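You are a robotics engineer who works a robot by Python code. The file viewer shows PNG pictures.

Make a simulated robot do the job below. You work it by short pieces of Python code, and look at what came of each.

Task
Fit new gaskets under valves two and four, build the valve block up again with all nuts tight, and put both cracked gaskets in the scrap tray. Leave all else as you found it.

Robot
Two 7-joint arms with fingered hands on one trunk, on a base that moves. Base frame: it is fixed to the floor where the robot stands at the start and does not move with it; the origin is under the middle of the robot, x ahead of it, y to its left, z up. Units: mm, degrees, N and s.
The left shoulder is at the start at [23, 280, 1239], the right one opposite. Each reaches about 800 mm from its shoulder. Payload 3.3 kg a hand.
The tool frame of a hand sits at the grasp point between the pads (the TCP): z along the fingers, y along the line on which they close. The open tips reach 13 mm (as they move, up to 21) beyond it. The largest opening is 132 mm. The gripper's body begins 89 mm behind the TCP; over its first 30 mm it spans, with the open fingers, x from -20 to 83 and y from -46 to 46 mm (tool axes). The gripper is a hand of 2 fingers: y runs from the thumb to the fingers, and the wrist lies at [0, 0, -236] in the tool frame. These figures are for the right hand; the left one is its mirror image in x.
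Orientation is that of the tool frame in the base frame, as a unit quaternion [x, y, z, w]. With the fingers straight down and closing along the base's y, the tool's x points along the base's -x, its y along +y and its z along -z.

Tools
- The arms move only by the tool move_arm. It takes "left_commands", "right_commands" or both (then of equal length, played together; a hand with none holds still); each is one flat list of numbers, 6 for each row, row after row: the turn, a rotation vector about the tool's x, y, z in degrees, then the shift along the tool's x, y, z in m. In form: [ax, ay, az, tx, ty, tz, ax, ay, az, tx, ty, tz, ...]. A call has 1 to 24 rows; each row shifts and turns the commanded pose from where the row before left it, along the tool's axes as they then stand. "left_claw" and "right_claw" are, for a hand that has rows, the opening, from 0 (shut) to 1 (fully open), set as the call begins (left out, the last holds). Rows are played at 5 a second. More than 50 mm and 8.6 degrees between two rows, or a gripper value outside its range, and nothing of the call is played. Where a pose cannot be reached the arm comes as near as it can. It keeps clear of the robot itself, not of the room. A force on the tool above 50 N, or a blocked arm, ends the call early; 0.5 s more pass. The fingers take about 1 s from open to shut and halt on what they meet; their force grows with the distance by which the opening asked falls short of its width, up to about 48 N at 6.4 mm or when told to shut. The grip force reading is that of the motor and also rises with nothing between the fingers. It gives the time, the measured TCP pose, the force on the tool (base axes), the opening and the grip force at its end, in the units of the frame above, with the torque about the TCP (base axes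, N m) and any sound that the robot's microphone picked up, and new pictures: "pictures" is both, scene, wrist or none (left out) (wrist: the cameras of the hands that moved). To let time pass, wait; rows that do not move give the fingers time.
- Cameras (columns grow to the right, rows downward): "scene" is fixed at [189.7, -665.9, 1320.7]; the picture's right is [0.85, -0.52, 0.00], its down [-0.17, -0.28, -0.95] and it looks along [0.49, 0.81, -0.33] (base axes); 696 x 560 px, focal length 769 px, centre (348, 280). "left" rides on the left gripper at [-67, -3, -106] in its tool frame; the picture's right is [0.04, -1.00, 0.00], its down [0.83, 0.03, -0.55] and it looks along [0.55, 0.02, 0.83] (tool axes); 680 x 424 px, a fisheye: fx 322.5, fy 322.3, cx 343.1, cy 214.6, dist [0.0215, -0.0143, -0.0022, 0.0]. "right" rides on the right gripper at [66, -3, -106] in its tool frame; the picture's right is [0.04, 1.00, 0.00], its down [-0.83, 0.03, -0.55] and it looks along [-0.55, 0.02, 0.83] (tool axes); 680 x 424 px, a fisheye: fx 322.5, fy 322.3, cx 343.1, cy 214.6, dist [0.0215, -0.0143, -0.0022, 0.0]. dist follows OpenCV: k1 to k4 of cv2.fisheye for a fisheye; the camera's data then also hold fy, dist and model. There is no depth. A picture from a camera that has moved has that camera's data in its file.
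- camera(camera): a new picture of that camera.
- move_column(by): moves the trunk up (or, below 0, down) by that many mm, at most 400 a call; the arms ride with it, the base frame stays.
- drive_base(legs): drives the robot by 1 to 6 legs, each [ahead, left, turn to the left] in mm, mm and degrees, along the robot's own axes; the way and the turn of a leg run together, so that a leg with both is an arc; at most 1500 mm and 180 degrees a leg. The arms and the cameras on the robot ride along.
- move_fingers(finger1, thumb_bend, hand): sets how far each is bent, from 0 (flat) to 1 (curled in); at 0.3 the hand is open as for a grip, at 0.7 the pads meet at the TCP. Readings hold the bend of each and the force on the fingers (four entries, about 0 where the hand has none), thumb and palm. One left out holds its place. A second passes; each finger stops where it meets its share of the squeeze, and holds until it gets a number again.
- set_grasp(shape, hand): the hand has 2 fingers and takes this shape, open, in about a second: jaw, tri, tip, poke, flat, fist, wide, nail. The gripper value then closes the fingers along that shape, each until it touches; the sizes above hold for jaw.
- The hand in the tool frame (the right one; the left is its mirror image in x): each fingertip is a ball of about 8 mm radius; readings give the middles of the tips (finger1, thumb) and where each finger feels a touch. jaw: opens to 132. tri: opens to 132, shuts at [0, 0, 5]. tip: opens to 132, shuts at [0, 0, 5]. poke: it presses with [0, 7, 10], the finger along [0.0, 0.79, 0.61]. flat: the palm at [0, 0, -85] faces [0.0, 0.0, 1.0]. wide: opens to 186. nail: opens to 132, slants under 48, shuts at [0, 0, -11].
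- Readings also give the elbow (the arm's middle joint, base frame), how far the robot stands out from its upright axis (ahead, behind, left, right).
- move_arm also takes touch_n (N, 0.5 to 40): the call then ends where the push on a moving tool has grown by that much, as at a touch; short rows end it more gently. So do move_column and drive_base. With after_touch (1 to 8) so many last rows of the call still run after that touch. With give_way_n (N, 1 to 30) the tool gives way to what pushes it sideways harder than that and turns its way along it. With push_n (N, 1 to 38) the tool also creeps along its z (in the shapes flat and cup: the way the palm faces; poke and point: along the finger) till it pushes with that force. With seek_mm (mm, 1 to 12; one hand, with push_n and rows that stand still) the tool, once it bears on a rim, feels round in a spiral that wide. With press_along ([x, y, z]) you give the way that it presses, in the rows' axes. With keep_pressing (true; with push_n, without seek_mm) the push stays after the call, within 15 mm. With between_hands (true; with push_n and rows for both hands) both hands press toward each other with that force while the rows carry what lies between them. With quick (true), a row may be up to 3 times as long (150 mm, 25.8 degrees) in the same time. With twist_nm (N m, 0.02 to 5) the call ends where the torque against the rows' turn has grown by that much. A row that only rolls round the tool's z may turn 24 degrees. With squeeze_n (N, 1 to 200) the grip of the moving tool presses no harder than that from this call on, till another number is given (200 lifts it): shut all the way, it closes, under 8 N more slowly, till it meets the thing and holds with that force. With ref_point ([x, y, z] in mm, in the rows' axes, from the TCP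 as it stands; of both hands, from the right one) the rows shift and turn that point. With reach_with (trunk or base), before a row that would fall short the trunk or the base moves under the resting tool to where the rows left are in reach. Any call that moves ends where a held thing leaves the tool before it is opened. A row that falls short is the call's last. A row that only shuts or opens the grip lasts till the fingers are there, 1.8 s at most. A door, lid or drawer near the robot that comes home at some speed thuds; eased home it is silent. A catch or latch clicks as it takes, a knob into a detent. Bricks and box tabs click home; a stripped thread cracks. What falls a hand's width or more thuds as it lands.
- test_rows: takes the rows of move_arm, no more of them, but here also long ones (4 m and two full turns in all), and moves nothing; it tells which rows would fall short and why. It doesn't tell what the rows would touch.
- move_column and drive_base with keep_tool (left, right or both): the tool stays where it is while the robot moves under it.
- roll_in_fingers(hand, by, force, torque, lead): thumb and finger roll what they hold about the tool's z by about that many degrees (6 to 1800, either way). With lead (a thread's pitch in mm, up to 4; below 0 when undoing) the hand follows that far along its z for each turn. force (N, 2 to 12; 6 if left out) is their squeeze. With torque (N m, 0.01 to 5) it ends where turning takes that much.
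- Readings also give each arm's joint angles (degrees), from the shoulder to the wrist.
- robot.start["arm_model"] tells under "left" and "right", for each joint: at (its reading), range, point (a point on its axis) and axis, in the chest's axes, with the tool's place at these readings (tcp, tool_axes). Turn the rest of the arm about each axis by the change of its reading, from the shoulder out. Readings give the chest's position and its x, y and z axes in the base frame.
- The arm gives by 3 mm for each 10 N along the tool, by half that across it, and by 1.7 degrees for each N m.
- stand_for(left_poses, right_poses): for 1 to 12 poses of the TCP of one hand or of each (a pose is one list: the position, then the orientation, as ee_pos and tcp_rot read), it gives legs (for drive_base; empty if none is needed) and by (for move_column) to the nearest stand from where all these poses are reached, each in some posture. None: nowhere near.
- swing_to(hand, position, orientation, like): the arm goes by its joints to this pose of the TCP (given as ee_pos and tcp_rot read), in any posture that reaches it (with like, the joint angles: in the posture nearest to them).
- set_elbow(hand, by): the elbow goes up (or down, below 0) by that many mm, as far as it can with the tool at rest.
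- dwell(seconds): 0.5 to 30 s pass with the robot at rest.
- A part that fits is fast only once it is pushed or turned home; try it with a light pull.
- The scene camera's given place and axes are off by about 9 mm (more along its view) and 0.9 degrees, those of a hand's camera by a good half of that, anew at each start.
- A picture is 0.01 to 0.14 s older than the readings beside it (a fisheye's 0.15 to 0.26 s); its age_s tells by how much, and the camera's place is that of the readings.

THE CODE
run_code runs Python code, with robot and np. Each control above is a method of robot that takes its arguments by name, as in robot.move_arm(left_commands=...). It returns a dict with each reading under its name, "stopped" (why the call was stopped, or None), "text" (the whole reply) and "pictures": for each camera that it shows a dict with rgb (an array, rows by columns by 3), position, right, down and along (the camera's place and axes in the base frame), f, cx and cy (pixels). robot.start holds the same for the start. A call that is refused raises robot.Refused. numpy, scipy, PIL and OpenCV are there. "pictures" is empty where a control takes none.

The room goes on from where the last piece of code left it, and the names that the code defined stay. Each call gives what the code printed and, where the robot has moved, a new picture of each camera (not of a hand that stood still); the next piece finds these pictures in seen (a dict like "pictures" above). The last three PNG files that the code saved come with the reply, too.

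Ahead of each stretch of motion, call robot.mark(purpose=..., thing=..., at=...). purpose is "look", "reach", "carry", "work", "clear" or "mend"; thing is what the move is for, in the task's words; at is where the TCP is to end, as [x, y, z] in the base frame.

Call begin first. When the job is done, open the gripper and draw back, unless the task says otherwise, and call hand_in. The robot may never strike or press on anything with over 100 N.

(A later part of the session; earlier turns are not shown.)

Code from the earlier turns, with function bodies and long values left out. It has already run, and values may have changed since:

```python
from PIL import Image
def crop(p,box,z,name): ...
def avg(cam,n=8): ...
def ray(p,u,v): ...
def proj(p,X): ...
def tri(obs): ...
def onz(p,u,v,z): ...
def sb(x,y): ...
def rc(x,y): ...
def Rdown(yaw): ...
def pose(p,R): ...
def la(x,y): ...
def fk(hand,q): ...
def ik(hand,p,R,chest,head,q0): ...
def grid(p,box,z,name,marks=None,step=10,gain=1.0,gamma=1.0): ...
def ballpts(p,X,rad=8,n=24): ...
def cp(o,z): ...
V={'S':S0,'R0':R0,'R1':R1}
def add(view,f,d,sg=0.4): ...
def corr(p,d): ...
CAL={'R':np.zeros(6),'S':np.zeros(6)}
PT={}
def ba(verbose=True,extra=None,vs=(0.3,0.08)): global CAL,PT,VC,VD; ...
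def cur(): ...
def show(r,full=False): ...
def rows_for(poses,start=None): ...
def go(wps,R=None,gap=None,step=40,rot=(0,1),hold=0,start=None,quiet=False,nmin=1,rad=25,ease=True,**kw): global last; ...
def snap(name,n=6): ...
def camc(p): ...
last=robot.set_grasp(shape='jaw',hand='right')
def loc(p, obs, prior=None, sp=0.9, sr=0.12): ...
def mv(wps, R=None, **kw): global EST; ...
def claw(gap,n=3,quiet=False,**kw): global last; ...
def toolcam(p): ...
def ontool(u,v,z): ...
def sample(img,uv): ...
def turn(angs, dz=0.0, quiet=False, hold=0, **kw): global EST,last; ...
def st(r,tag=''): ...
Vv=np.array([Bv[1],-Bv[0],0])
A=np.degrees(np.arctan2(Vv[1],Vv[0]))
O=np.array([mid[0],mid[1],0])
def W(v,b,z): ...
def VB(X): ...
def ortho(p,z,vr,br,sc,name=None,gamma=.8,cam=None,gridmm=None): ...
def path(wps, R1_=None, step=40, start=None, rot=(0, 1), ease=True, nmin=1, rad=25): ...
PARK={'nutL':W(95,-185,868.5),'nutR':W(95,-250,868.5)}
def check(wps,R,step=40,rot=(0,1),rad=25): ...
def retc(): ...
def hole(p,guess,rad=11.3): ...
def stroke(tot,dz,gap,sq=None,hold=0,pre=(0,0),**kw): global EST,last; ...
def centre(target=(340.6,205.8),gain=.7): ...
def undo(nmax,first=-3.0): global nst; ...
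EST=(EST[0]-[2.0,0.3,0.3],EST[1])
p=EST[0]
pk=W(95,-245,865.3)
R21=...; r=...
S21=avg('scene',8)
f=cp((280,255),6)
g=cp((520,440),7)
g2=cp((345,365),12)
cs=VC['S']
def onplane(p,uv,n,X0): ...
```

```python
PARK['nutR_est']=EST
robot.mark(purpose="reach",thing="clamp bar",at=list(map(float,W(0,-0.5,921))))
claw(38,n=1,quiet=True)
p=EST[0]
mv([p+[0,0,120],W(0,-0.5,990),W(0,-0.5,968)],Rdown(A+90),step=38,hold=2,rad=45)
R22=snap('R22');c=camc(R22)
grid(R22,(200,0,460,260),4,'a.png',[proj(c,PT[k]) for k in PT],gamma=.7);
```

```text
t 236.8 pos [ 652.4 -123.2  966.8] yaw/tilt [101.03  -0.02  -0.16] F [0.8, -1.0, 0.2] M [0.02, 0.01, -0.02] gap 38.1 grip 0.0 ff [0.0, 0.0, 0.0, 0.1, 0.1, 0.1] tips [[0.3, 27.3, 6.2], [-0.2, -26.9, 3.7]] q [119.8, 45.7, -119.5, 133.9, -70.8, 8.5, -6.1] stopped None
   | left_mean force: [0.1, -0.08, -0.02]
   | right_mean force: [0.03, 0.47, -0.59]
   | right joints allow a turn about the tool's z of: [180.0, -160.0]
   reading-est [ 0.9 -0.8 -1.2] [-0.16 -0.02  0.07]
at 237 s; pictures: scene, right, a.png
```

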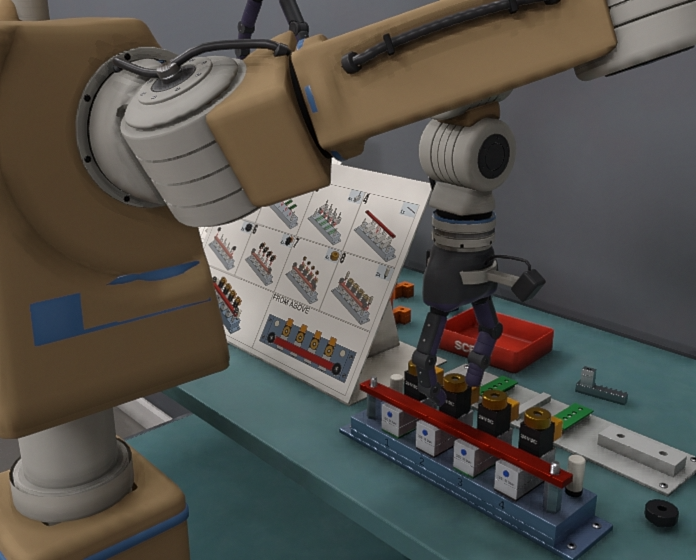

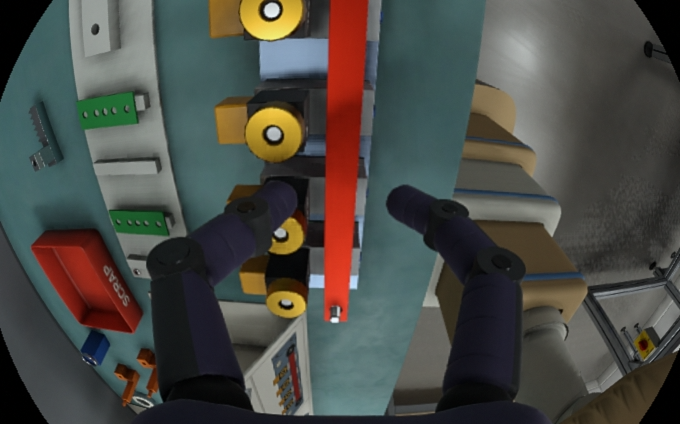

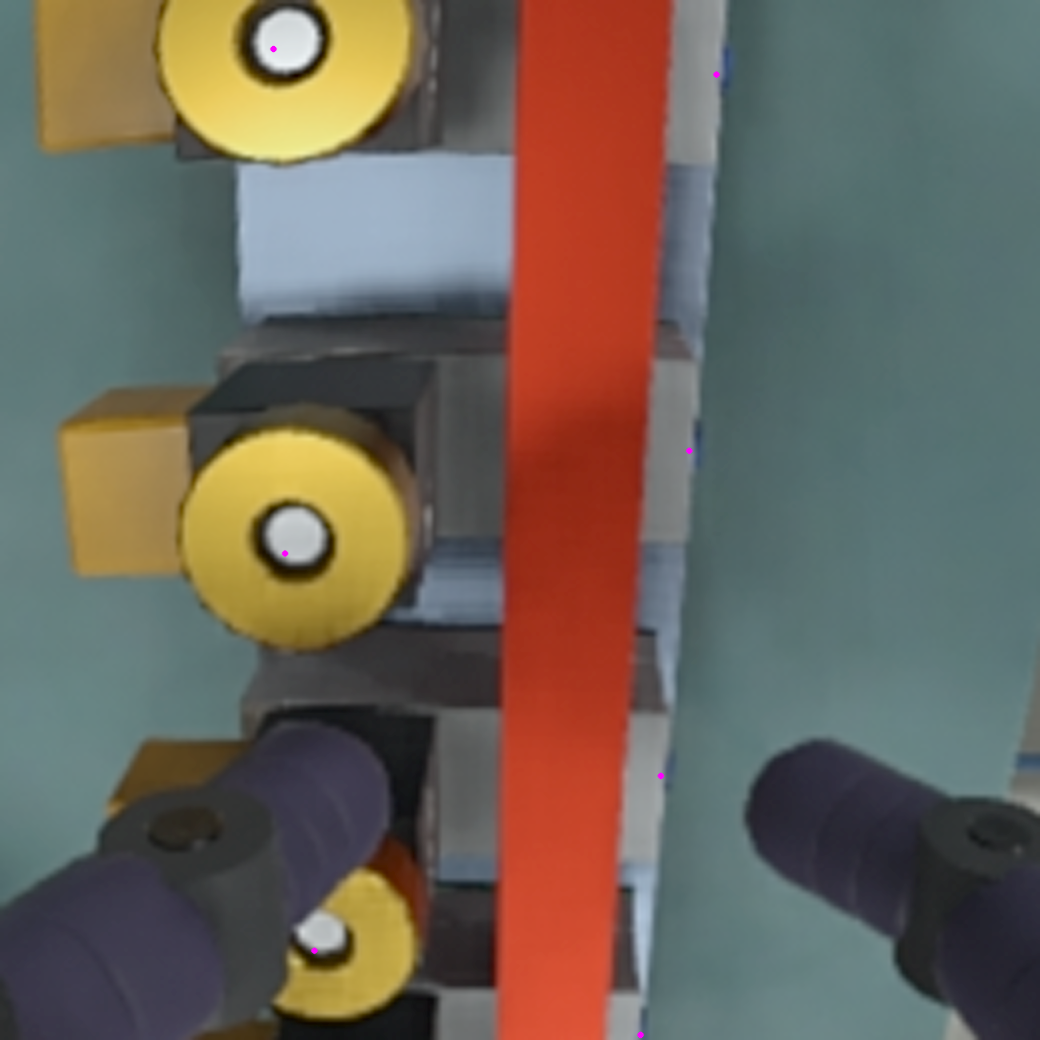

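```python
grid(R22,(230,240,380,340),7,'a.png',[proj(c,PT[k]) for k in PT],gamma=.7)
grid(R22,(70,80,190,250),7,'b.png',[proj(c,PT[k]) for k in PT],gamma=.7);
```

```text
at 237 s; pictures: a.png, b.png
```

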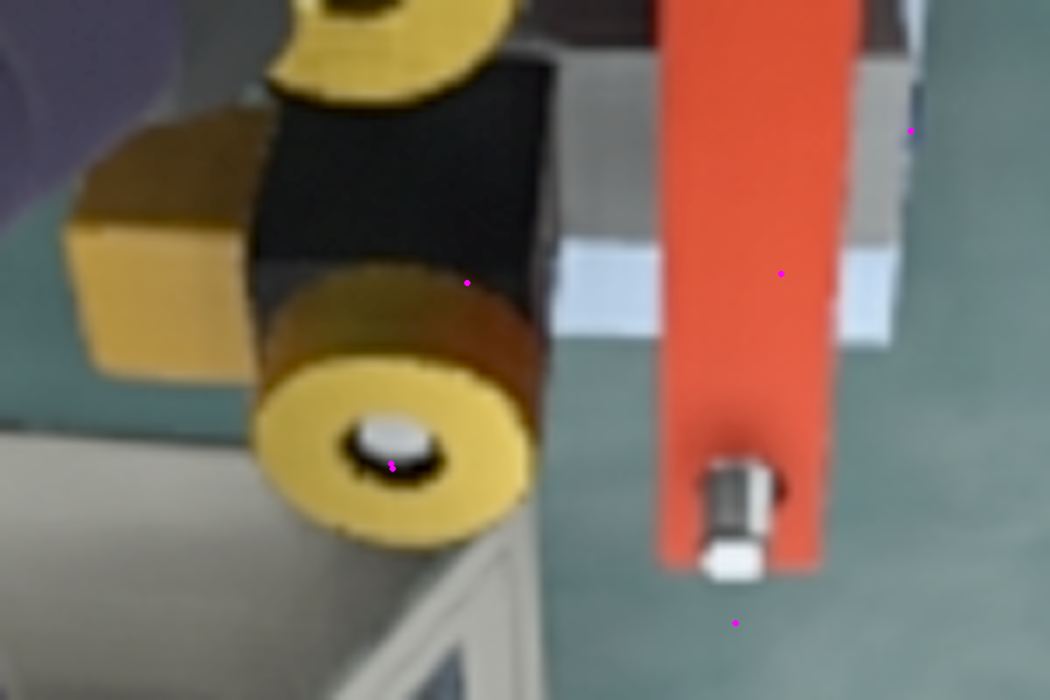

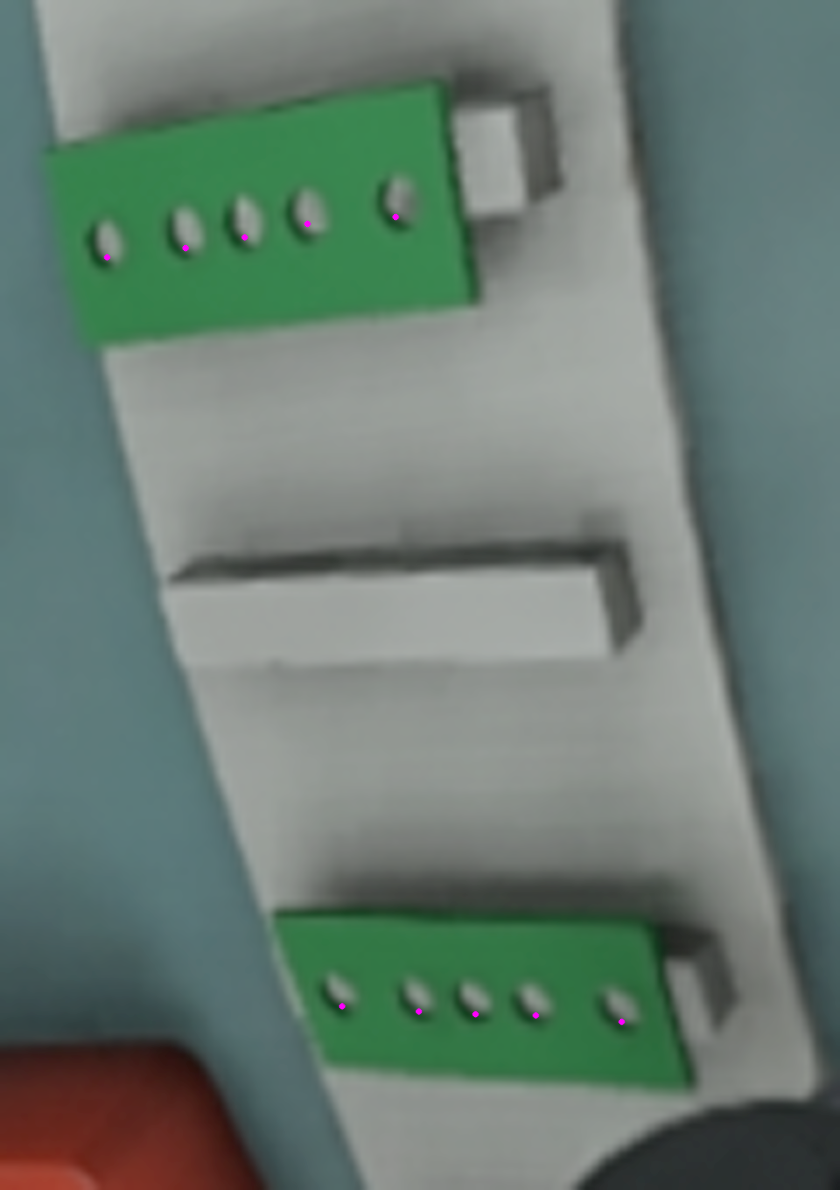

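```python
f=cp((200,0),4);f2=cp((230,240),7);f3=cp((70,80),7)
add('R22',f,{'b4':(285,43),'b3':(294,541),'b2':(323,941)},0.4)
add('R22',f2,{'b1':(393,455),'studL':(732,563)},0.4)
add('R22',f3,{'gR4':(106,242),'gR3':(186,231),'gR2':(245,222),'gR1':(309,212),'gR0':(399,200),'gL4':(339,991),'gL3':(417,996),'gL2':(474,999),'gL1':(534,1002),'gL0':(619,1007)},0.35)
add('S',cp((345,365),12),{'studL':(346,156)},0.5)
ba(verbose=False,vs=(0.7,0.12));retc();print({k:v.round(2) for k,v in CAL.items()},VD['R22'].round(2))
def tcp_of(name):
    # TCP place that goes with the fitted camera of that view
    p=V[name];return p['tcp'][0]+VC[name]['position']-camc(p)['position']
e=tcp_of('R22');print(VB(e).round(1),VB(EST[0]).round(1))
for k in ['b1','b2','b3','b4','studL','nutL','nutR']: print(k,VB(PT[k]).round(1))
# bar centre line from this view
for y,(xl,xr) in {20:(521,672),400:(508,649),800:(500,622)}.items():
    a=VB(onz(VC['R22'],*f(xl,y),919.5));b=VB(onz(VC['R22'],*f(xr,y),919.5));print(a.round(1),b.round(1))
EST=((e+EST[0])/2,EST[1])
mv([W(0,-0.6,921)],gap=28,step=14,hold=1)
R23=snap('R23');V.pop('R23')
claw(0,n=2,squeeze_n=25)
R24=snap('R24');V.pop('R24');S24=avg('scene',6)
Image.fromarray(np.hstack([grid(R23,(260,120,420,280),4,None,gamma=.7),grid(R24,(260,120,420,280),4,None,gamma=.7)])).save('a.png')
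grid(S24,(395,360,515,460),8,'b.png',gamma=.7);
```

```text
{'R': array([ 0.38,  0.31, -8.89,  0.47,  0.33,  0.2 ]), 'S': array([-4.36, -5.21,  1.3 , -0.33,  0.31,  0.29])} [-0.76  0.5   0.03 -0.08  0.11 -0.14]
[  1.5  -1.  967.1] [ -0.   -0.5 968. ]
b1 [ 30.2  76.9 953.6]
b2 [ 29.5  24.9 953.4]
b3 [ 29.7 -27.1 953.4]
b4 [ 29.6 -78.5 952.8]
studL [  0.5 119.5 930.2]
nutL [ -0.  118.8 937.7]
nutR [  -0.3 -120.1  937.4]
[  8.7 -82.8 919.5] [ -8.9 -83.7 919.5]
[  8.7 -35.  919.5] [ -9.  -35.8 919.5]
[  8.7  23.5 919.5] [ -9.   22.8 919.5]
t 238.3 pos [ 651.2 -122.8  919.9] yaw/tilt [100.87   0.07  -0.09] F [-0.5, 0.5, -0.1] M [0.0, 0.0, -0.02] gap 27.8 grip 0.1 ff [0.0, 0.0, 0.0, 0.0, 0.0, 0.0] tips [[-0.1, 22.6, 4.6], [1.1, -22.2, 4.3]] q [111.3, 44.7, -121.9, 131.4, -67.9, -0.4, -8.0] stopped None
   | right joints allow a turn about the tool's z of: [180.0, -160.0]
   reading-est [-0.3 -0.3 -1.1] [-0.09  0.07 -0.09]
t 239.7 pos [ 651.2 -122.9  919.7] yaw/tilt [100.87   0.07  -0.09] F [0.2, 0.0, 0.1] M [-0.01, 0.0, 0.01] gap 13.3 grip 25.0 ff [22.8, 0.0, 0.0, 0.0, 23.1, 0.0] tips [[-0.2, 13.3, 4.7], [-0.7, -14.0, 4.6]] q [111.3, 44.7, -121.9, 131.4, -67.8, -0.4, -8.0] stopped None
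   | left_mean force: [0.24, -0.3, -0.09]
   | right_mean force: [-0.05, 0.06, 0.05]
   | right_touch: [[0.5, 8.6, 5.2], [0.3, -8.8, 4.0]]
   | right joints allow a turn about the tool's z of: [180.0, -160.0]
   reading-est [-0.3 -0.4 -1.3]
at 240 s; pictures: scene, right, a.png, b.png
```

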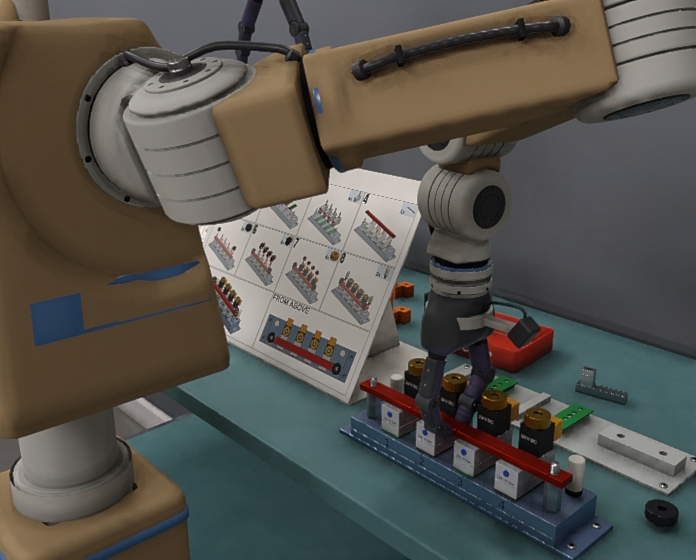

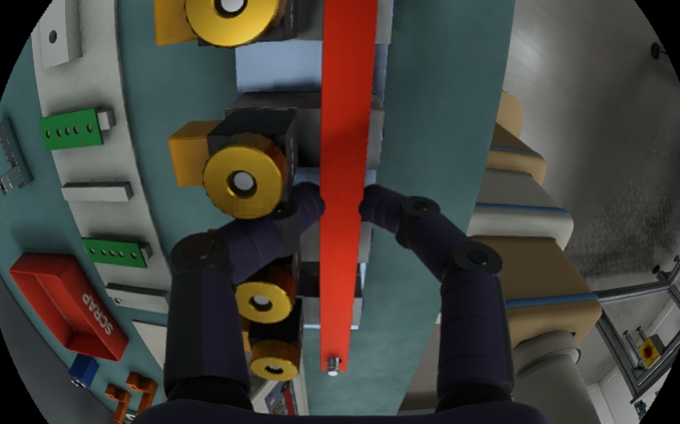

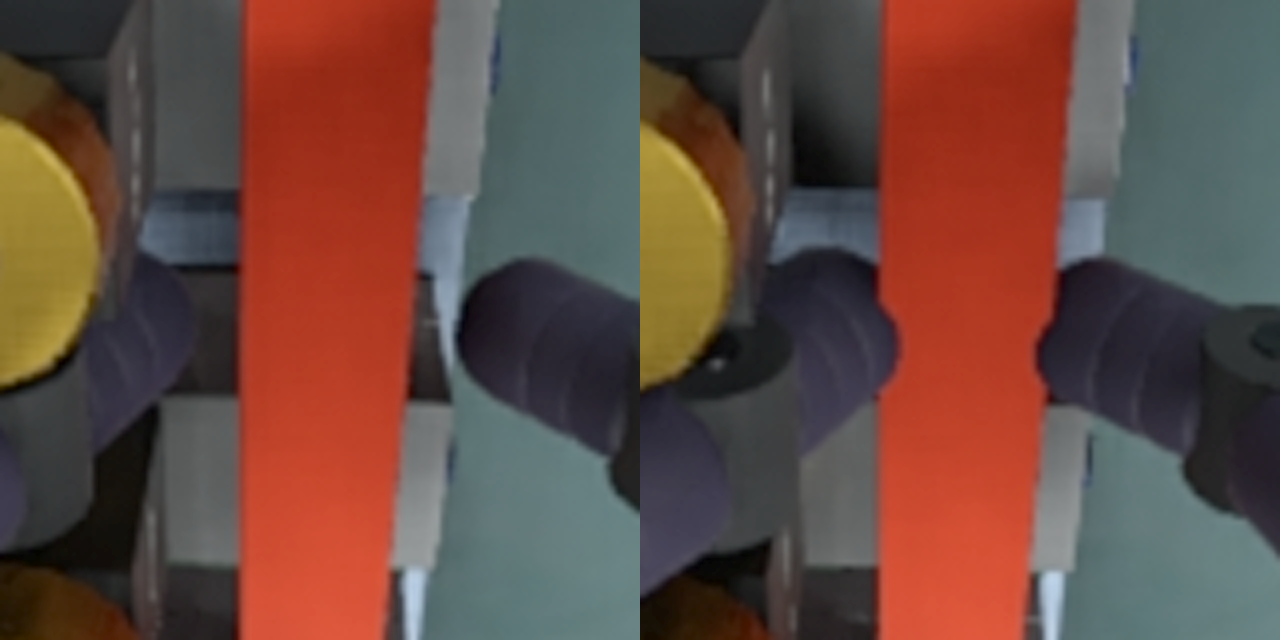

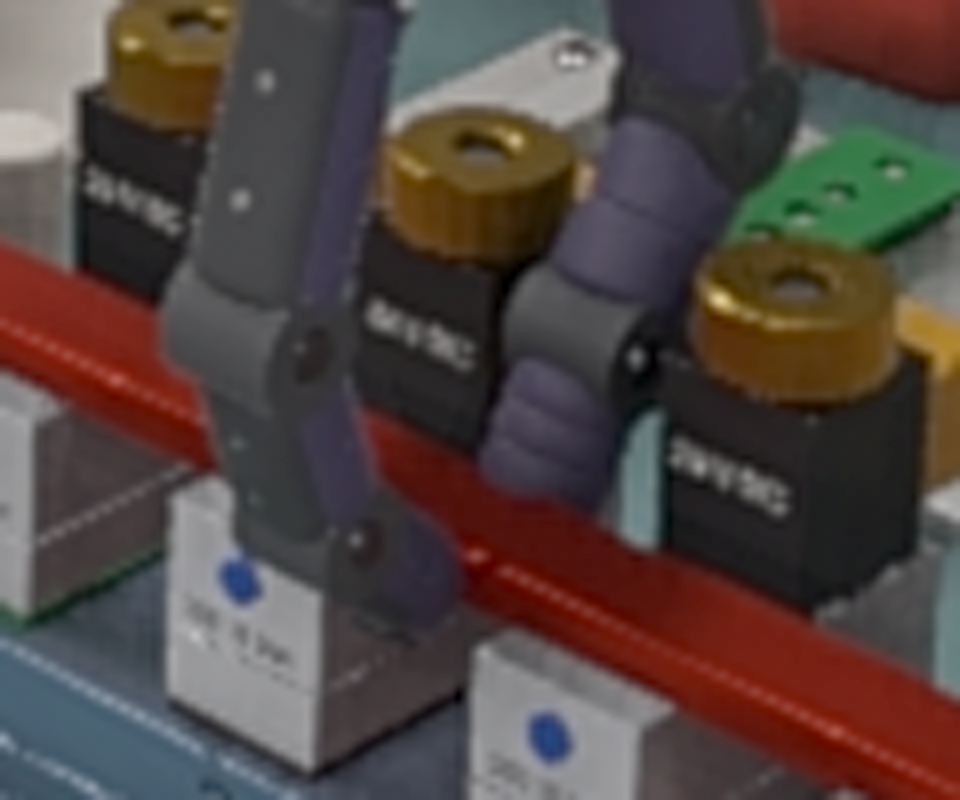

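```python
BAR=dict(est=EST,img=R24,S=S24,read=last['right_ee_pos'])
robot.mark(purpose="carry",thing="clamp bar",at=list(map(float,W(95.5,-214.5,875))))
r=mv([EST[0]+[0,0,24]],step=5,hold=3)
R25=snap('R25');V.pop('R25');S25=avg('scene',6)
grid(S25,(340,330,600,520),5,'a.png',gamma=.7);
```

```text
t 241.8 pos [ 651.6 -121.3  944.5] yaw/tilt [100.87  -0.02  -0.16] F [0.1, 0.9, -1.3] M [0.01, 0.0, -0.04] gap 13.4 grip 24.7 ff [23.1, 0.0, 0.0, 0.0, 23.2, 0.1] tips [[-0.1, 14.2, 4.9], [-0.7, -14.0, 4.6]] q [115.3, 45.6, -119.9, 133.0, -70.0, 4.1, -6.9] stopped None
   | left_mean force: [-0.12, 0.11, 0.28]
   | right_mean force: [0.15, -0.27, -0.83]
   | right_touch: [[-0.1, 9.2, 4.9], [0.0, -8.8, 4.0]]
   | right joints allow a turn about the tool's z of: [180.0, -160.0]
   reading-est [ 0.1  1.2 -0.5] [-0.16 -0.02 -0.09]
at 242 s; pictures: scene, right, a.png
```

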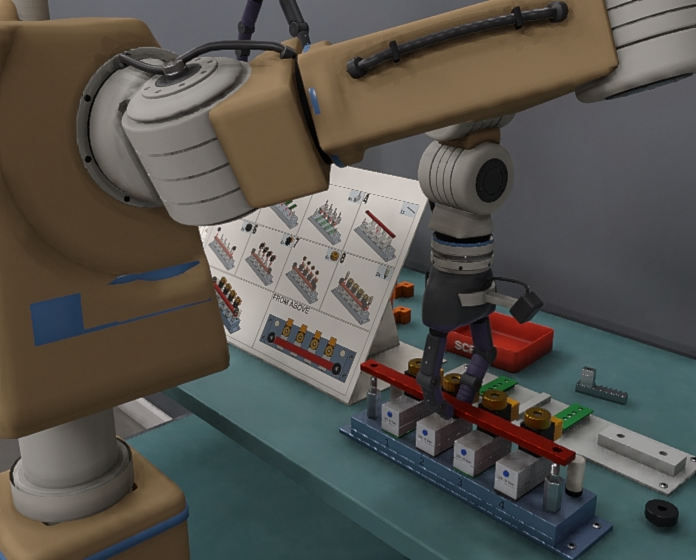

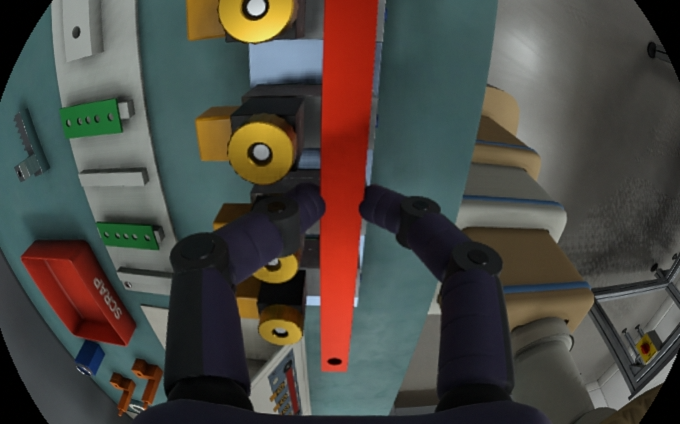

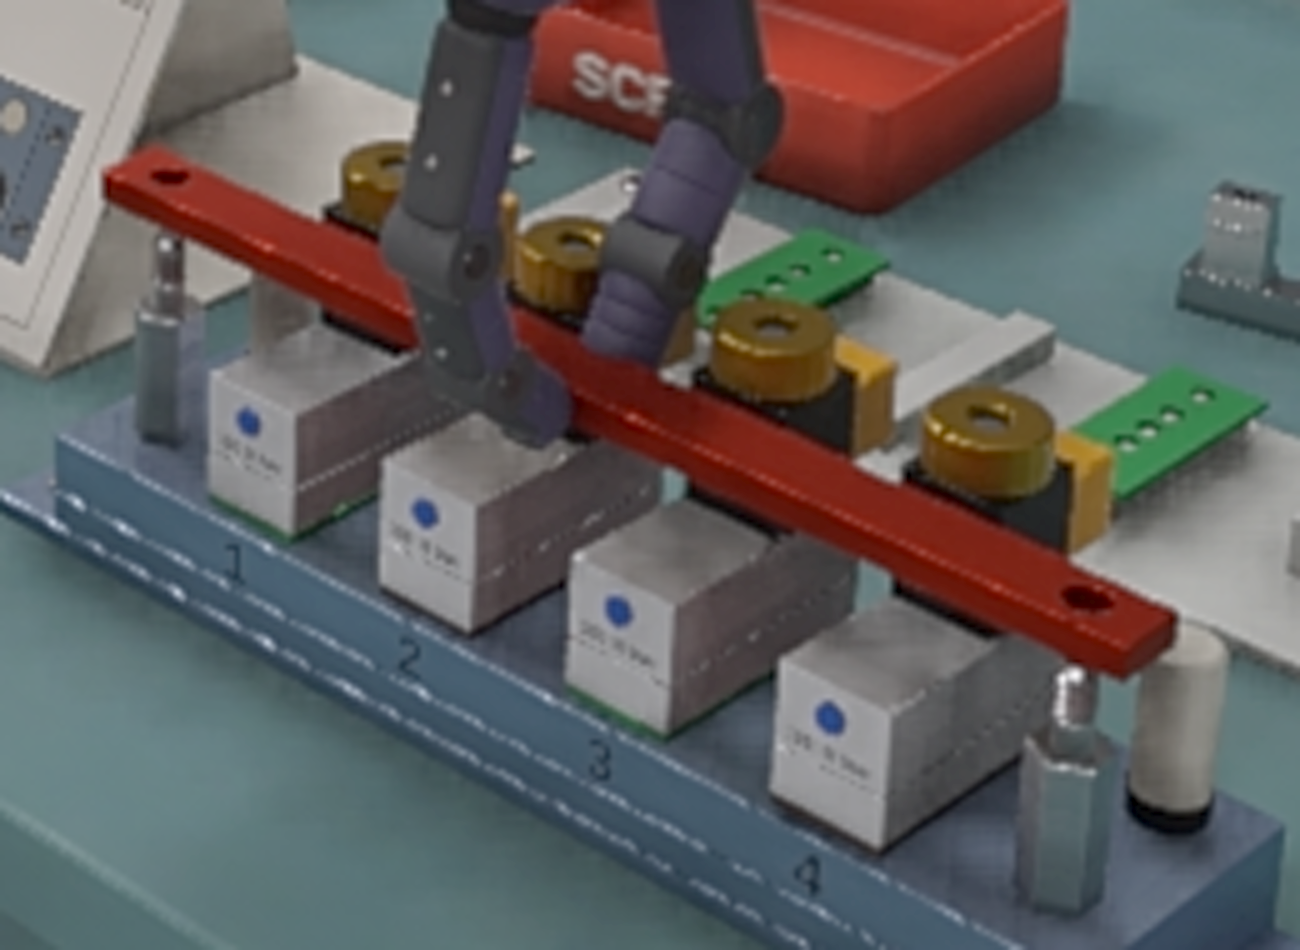

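```python
pk=W(95.5,-214.5,874.7);p=EST[0]
mv([p+[0,0,50],pk+[0,0,118],pk+[0,0,14]],step=30,rad=35,hold=2,quiet=True);show(last)
R26=snap('R26');V.pop('R26');S26=avg('scene',4)
grid(R26,(240,60,460,400),3,'a.png',[proj(camc(R26),PT[k]) for k in PT],gamma=.6);
```

```text
t 245.2 pos [ 786.1 -313.7  890.1] yaw/tilt [101.03   0.07  -0.09] F [0.8, 0.4, -0.8] M [0.01, -0.03, 0.01] gap 13.4 grip 24.9 ff [22.8, 0.0, 0.0, 0.1, 22.8, 0.1] tips [[-0.2, 12.8, 4.8], [-0.7, -14.0, 4.6]] q [104.2, 57.8, -125.6, 78.9, -67.3, 11.2, -69.4] stopped None
   | left_mean force: [0.22, 0.1, 0.03]
   | right_mean force: [0.45, 0.01, -1.01]
   | right_touch: [[-0.5, 9.0, 5.2], [-0.4, -8.0, 4.0]]
   | right joints allow a turn about the tool's z of: [250.0, -110.0]
at 245 s; pictures: scene, right, a.png
```

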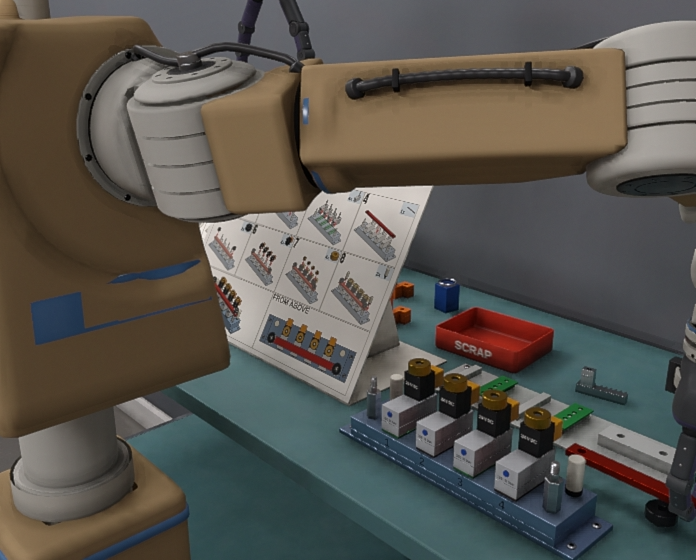

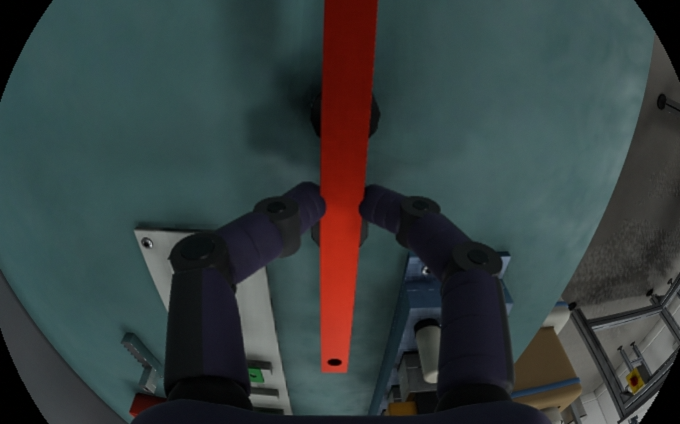

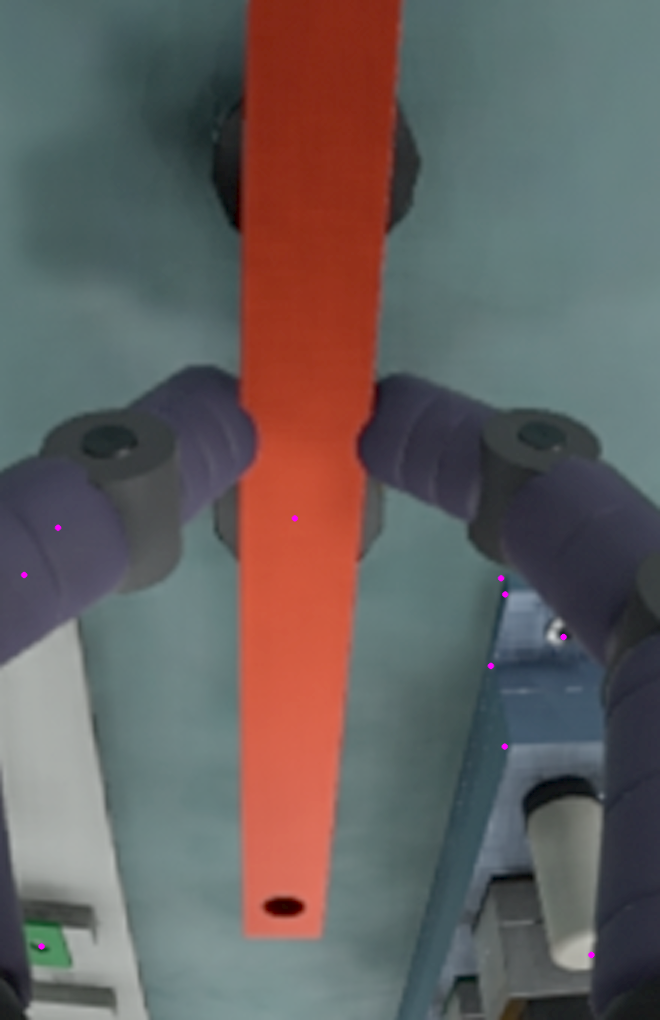

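```python
r=mv([pk],step=4,hold=3)
f=cp((200,0),4);f2=cp((230,240),7);g=cp((340,330),5)
C22=VC['R22'];cs=VC['S']
def t2(*o): 
    X,e=tri(o);return VB(X).round(1),e
print('plug3 rear right top',t2((C22,*f(58,428)),(cs,*g(893,355))))
print('plug3 rear right bottom',t2((C22,*f(112,390)),(cs,*g(890,437))))
print('coil3 front right top',t2((C22,*f(416,410)),(cs,*g(800,415))))
print('valve3 front right top',t2((C22,*f(697,360)),(cs,*g(675,598))))
print('valve3 front right bottom',t2((C22,*f(672,322)),(cs,*g(667,737))))
for nm,uv,z in [('plug rear left',(76,576),940),('plug rear right',(58,428),940),('coil rear right',(188,414),943),('coil front right',(416,410),943),('coil base front',(436,362),913),('valve rear right',(220,358),913),('valve front right',(697,360),913),('valve front left',(686,541),913)]:
    print(nm,VB(onz(C22,*f(*uv),z)).round(1))
```

```text
t 246.8 pos [ 785.5 -314.2  876.5] yaw/tilt [100.87   0.07  -0.09] F [0.2, -0.1, -0.5] M [-0.04, 0.0, 0.02] gap 13.4 grip 24.7 ff [23.2, 0.0, 0.0, 0.0, 22.8, 0.0] tips [[-0.1, 14.6, 5.3], [-0.7, -14.0, 4.6]] q [101.8, 57.4, -125.7, 77.8, -65.1, 10.9, -69.7] stopped None
   | left_mean force: [-0.17, 0.0, 0.47]
   | right_mean force: [0.39, -0.01, -0.23]
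   | right_touch: [[-0.5, 9.1, 4.8], [0.0, -9.2, 4.4]]
   | right joints allow a turn about the tool's z of: [250.0, -110.0]
   reading-est [-0.4  0.1  1.8] [-0.09  0.07 -0.09]
plug3 rear right top (array([ 60.2, -36.3, 939.2]), [array([0.6, 0.7]), array([0.4, 0. ])])
plug3 rear right bottom (array([ 60.1, -36.7, 920.1]), [array([0.1, 0.1]), array([0.1, 0. ])])
coil3 front right top (array([ 18.6, -40.5, 943.2]), [array([-1.8, -3.3]), array([-1.6, -0.4])])
valve3 front right top (array([-15.4, -40.1, 914.4]), [array([0.3, 0.7]), array([0.4, 0.1])])
valve3 front right bottom (array([-14.7, -39.7, 881.9]), [array([0.4, 0.7]), array([0.5, 0.2])])
plug rear left [ 59.9 -18.3 940. ]
plug rear right [ 60.1 -36.8 940. ]
coil rear right [ 43.3 -38.6 943. ]
coil front right [ 17.8 -39.  943. ]
coil base front [ 18.5 -38.5 913. ]
valve rear right [ 47.2 -39.2 913. ]
valve front right [-15.3 -40.1 913. ]
valve front left [-15.8 -14.9 913. ]
at 247 s; pictures: scene, right
```

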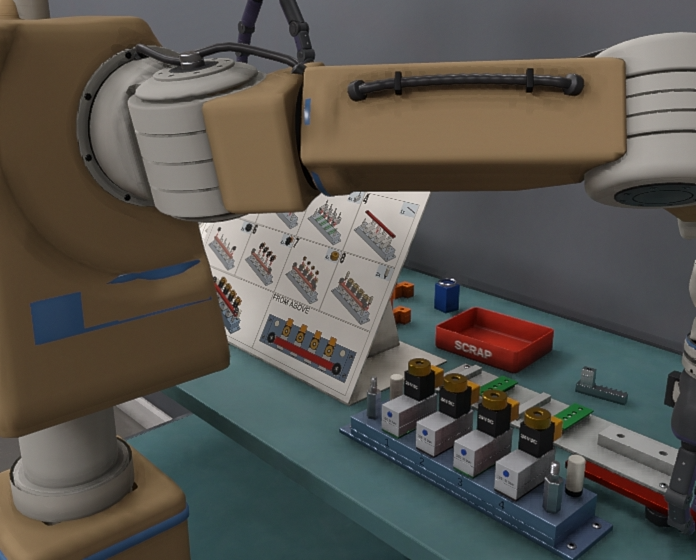

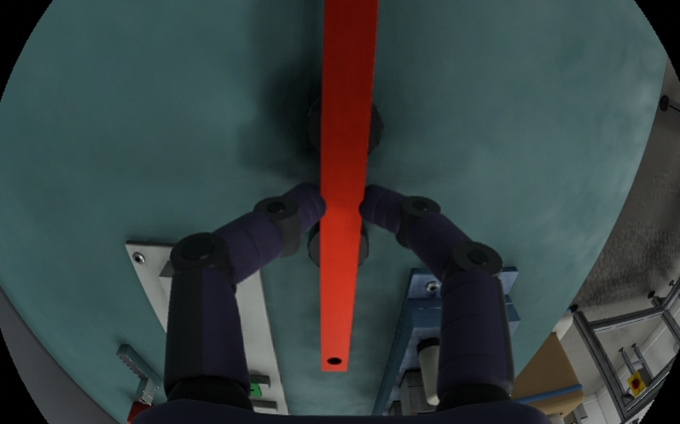

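```python
BAR['park']=EST;BAR['park_img']=avg('right',4);BAR['park_read']=last['right_ee_pos']
VBS={1:77.0,2:25.0,3:-26.9,4:-78.7}
robot.mark(purpose="reach",thing="valve four",at=list(map(float,W(39.2,VBS[4],935))))
claw(34,n=1,quiet=True)
p=EST[0]
mv([p+[0,0,115],W(39.2,VBS[4],990),W(39.2,VBS[4],968)],gap=54,step=36,hold=2,rad=40)
R27=snap('R27');c=camc(R27)
grid(R27,(240,0,480,330),4,'a.png',[proj(c,PT[k]) for k in PT],gamma=.7);
```

```text
t 250.3 pos [ 705.2 -191.5  968. ] yaw/tilt [101.03  -0.02  -0.16] F [0.6, 1.0, -0.7] M [-0.01, 0.0, 0.0] gap 54.5 grip 0.2 ff [0.0, 0.0, 0.1, 0.1, 0.0, 0.0] tips [[-0.4, 35.0, 5.4], [0.2, -36.0, 4.5]] q [121.0, 55.8, -123.1, 118.9, -75.6, 10.5, -31.1] stopped None
   | left_mean force: [-0.05, 0.0, -0.02]
   | right_mean force: [0.1, 0.15, -0.44]
   | right joints allow a turn about the tool's z of: [200.0, -140.0]
   reading-est [0.4 0.2 0. ] [-0.16 -0.02  0.07]
at 250 s; pictures: scene, right, a.png
```

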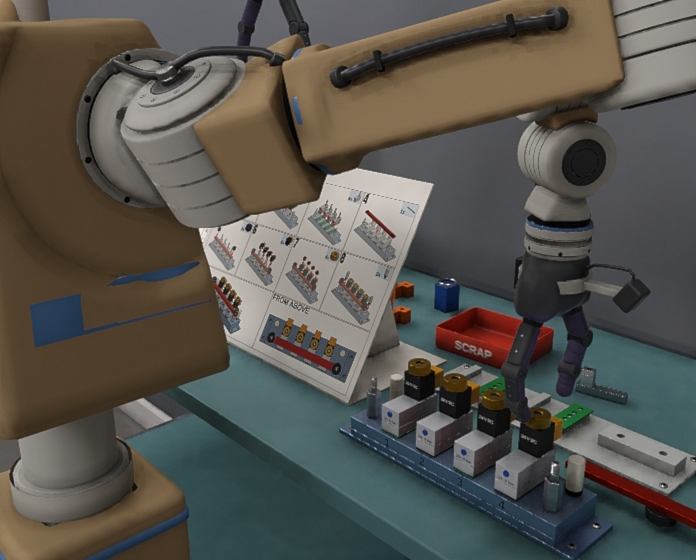

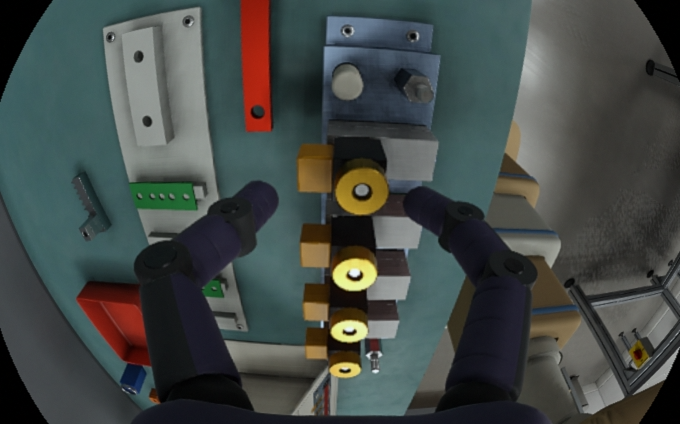

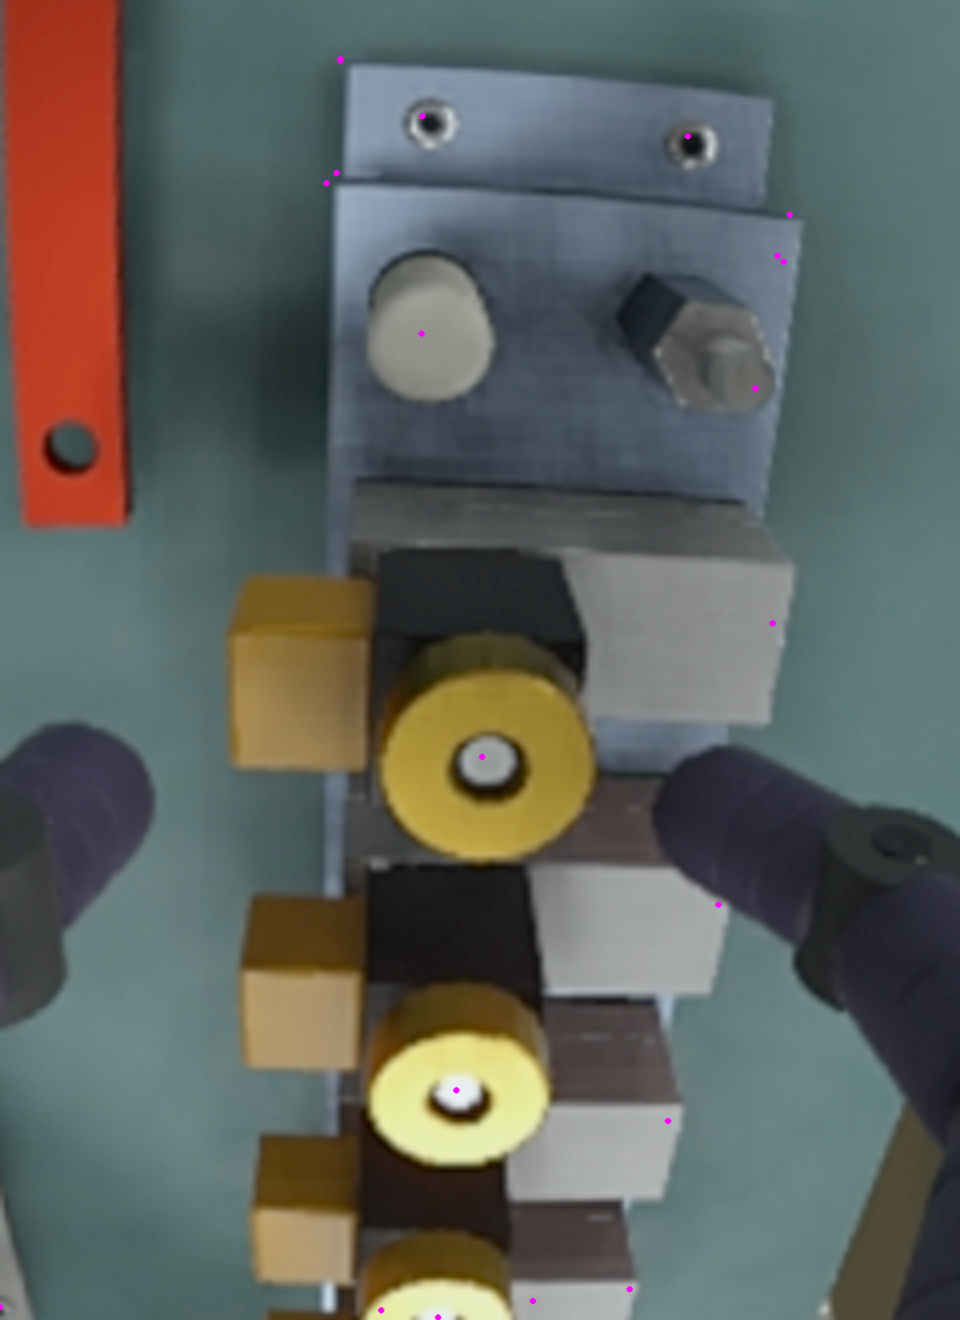

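```python
f=cp((240,0),4)
add('R27',f,{'b4':(488,767),'b3':(459,1099),'scrR2':(430,123),'scrR1':(692,145),'silR':(430,343),'mRR':(336,185),'mFR':(802,221),'pRR':(349,66),'studR':(746,383)},0.4)
add('S',cp((520,440),7),{'studR':(245,163)},0.5)
def refit(name):
    ba(verbose=False,vs=(0.7,0.12));retc();e=tcp_of(name);print('CAL',CAL['R'].round(2),'view',VD[name].round(2),'fit',VB(e).round(1),'est',VB(EST[0]).round(1));return e
e=refit('R27');print(VB(PT['studR']).round(1),VB(PT['b4']).round(1))
EST=(.7*e+.3*EST[0],EST[1])
mv([W(39.2,VB(PT['b4'])[1],935)],step=12,hold=2)
R28=snap('R28');V.pop('R28')
claw(0,n=2,squeeze_n=25)
R29=snap('R29');V.pop('R29')
Image.fromarray(np.hstack([grid(R28,(250,100,430,300),4,None,gamma=.7),grid(R29,(250,100,430,300),4,None,gamma=.7)])).save('a.png')
```

```text
CAL [ 0.31  0.23 -8.91  0.49  0.34  0.16] view [-0.56 -0.75  0.08  0.09 -0.05 -0.12] fit [ 40.2 -79.1 967.5] est [ 39.2 -78.7 968. ]
[  -0.2 -120.2  929.6] [ 29.7 -78.5 952.7]
t 251.5 pos [ 702.8 -191.4  935.4] yaw/tilt [101.03   0.07  -0.09] F [0.3, -0.8, 0.4] M [0.01, -0.01, -0.01] gap 54.5 grip 0.1 ff [0.1, 0.1, 0.0, 0.1, 0.1, 0.0] tips [[-0.4, 35.0, 5.4], [0.2, -36.0, 4.5]] q [115.6, 55.5, -124.0, 118.0, -72.0, 5.7, -31.4] stopped None
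   | left_mean force: [-0.16, -0.08, 0.44]
   | right_mean force: [0.09, -0.41, -0.38]
   | right joints allow a turn about the tool's z of: [200.0, -140.0]
   reading-est [-2.   0.1  0.4] [-0.09  0.07  0.07]
t 252.9 pos [ 704.6 -191.1  936.6] yaw/tilt [100.87   0.    -0.  ] F [1.2, 0.3, 0.6] M [-0.02, 0.01, 0.0] gap 39.0 grip 24.7 ff [22.2, 0.1, 0.1, 0.1, 23.3, 0.0] tips [[0.0, 25.4, 4.1], [0.1, -27.5, 3.9]] q [115.5, 55.5, -124.0, 117.9, -71.9, 5.6, -31.5] stopped None
   | left_mean force: [0.07, -0.11, -0.35]
   | right_mean force: [0.24, 0.29, -0.07]
   | right_touch: [[-0.1, 22.3, 4.7], [-0.1, -22.0, 4.2]]
   | right joints allow a turn about the tool's z of: [200.0, -140.0]
   reading-est [-0.2  0.4  1.6]
at 253 s; pictures: scene, right, a.png
```

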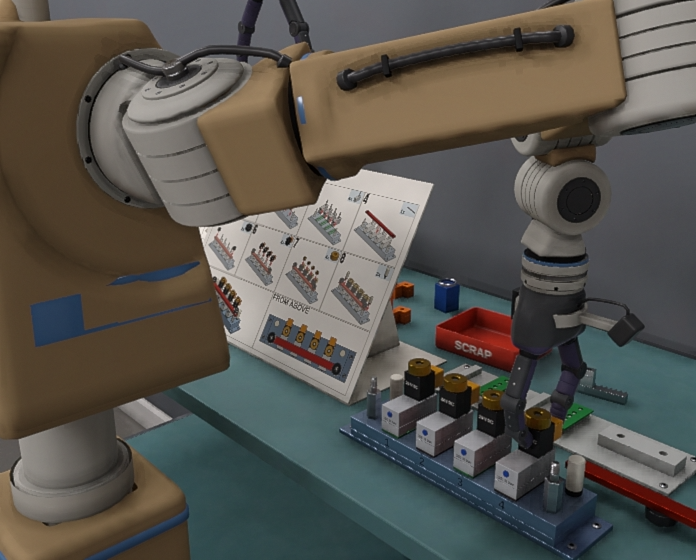

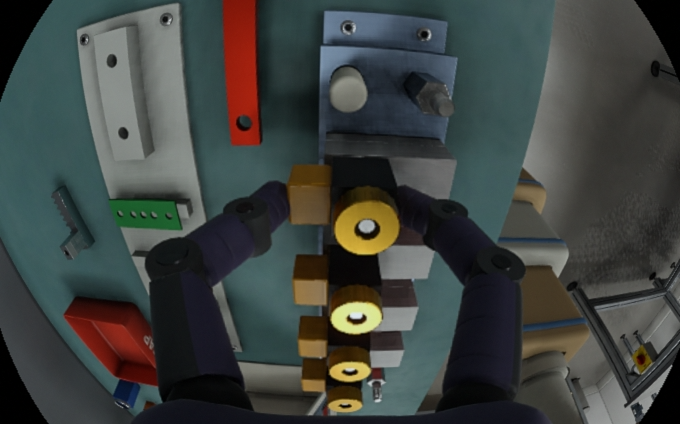

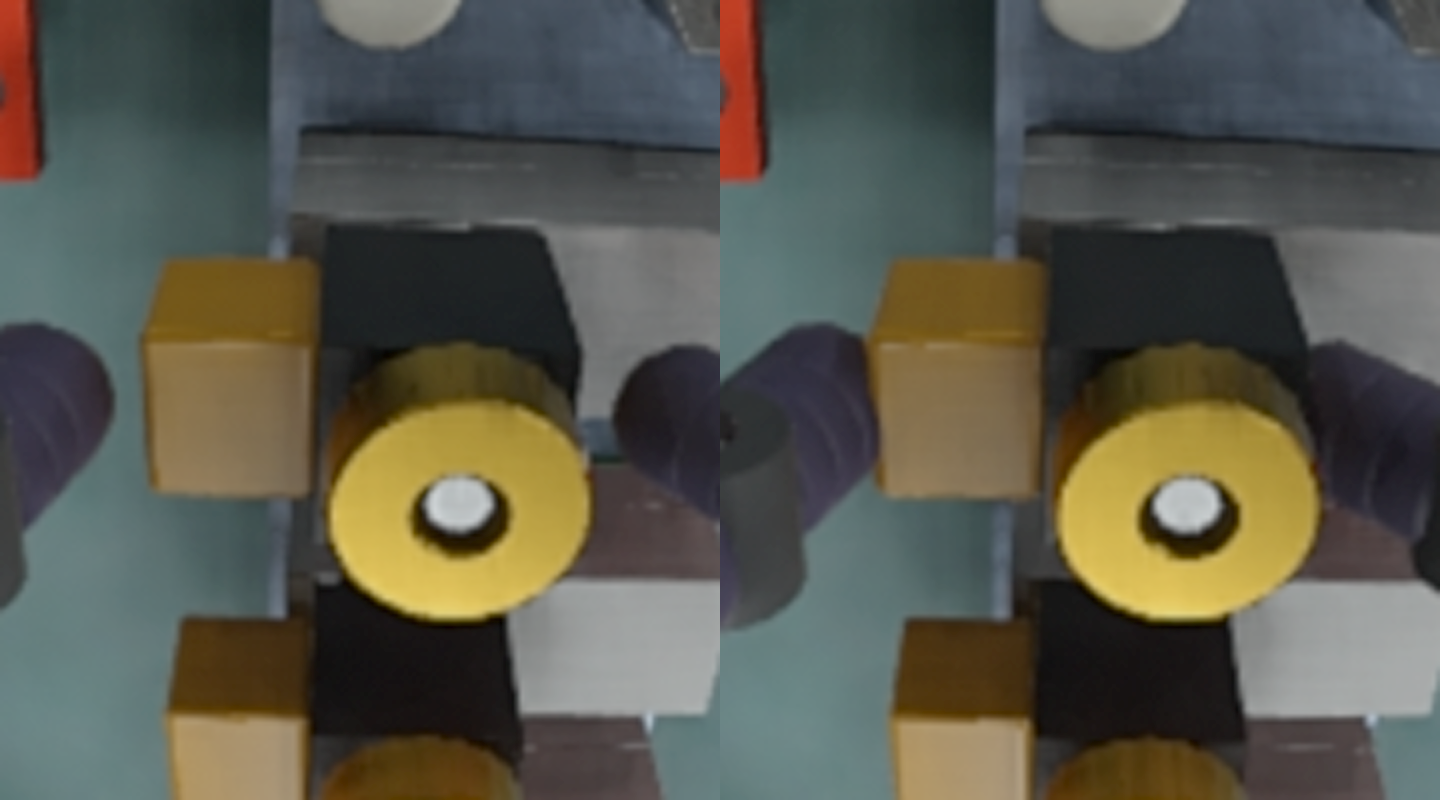

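```python
VAL={4:dict(est=EST,img=R29,read=last['right_ee_pos'],S=avg('scene',6))}
robot.mark(purpose="carry",thing="valve four",at=list(map(float,W(20,-205,904))))
r=mv([EST[0]+[0,0,32]],step=6,hold=2)
R30=snap('R30');V.pop('R30');S30=avg('scene',8)
grid(S30,(470,390,610,520),8,'a.png',gamma=.6)
Image.fromarray(np.hstack([grid(R29,(270,90,470,290),4,None,gamma=.7),grid(R30,(270,90,470,290),4,None,gamma=.7)])).save('b.png')
```

```text
t 254.8 pos [ 704.5 -191.2  967.9] yaw/tilt [101.03   0.    -0.  ] F [0.1, 0.3, -2.1] M [-0.02, -0.02, -0.02] gap 38.8 grip 24.8 ff [23.6, 0.0, 0.0, 0.1, 23.6, 0.0] tips [[0.0, 25.4, 4.1], [0.1, -27.5, 3.9]] q [120.6, 55.7, -123.2, 118.9, -75.1, 10.0, -30.9] stopped None
   | left_mean force: [-0.09, -0.06, -0.17]
   | right_mean force: [0.18, 0.14, -2.12]
   | right_touch: [[0.0, 21.4, 4.7], [0.2, -21.9, 4.5]]
   | right joints allow a turn about the tool's z of: [200.0, -140.0]
   reading-est [-0.3  0.3  0.9] [-0.   -0.    0.07]
at 255 s; pictures: scene, right, a.png, b.png
```

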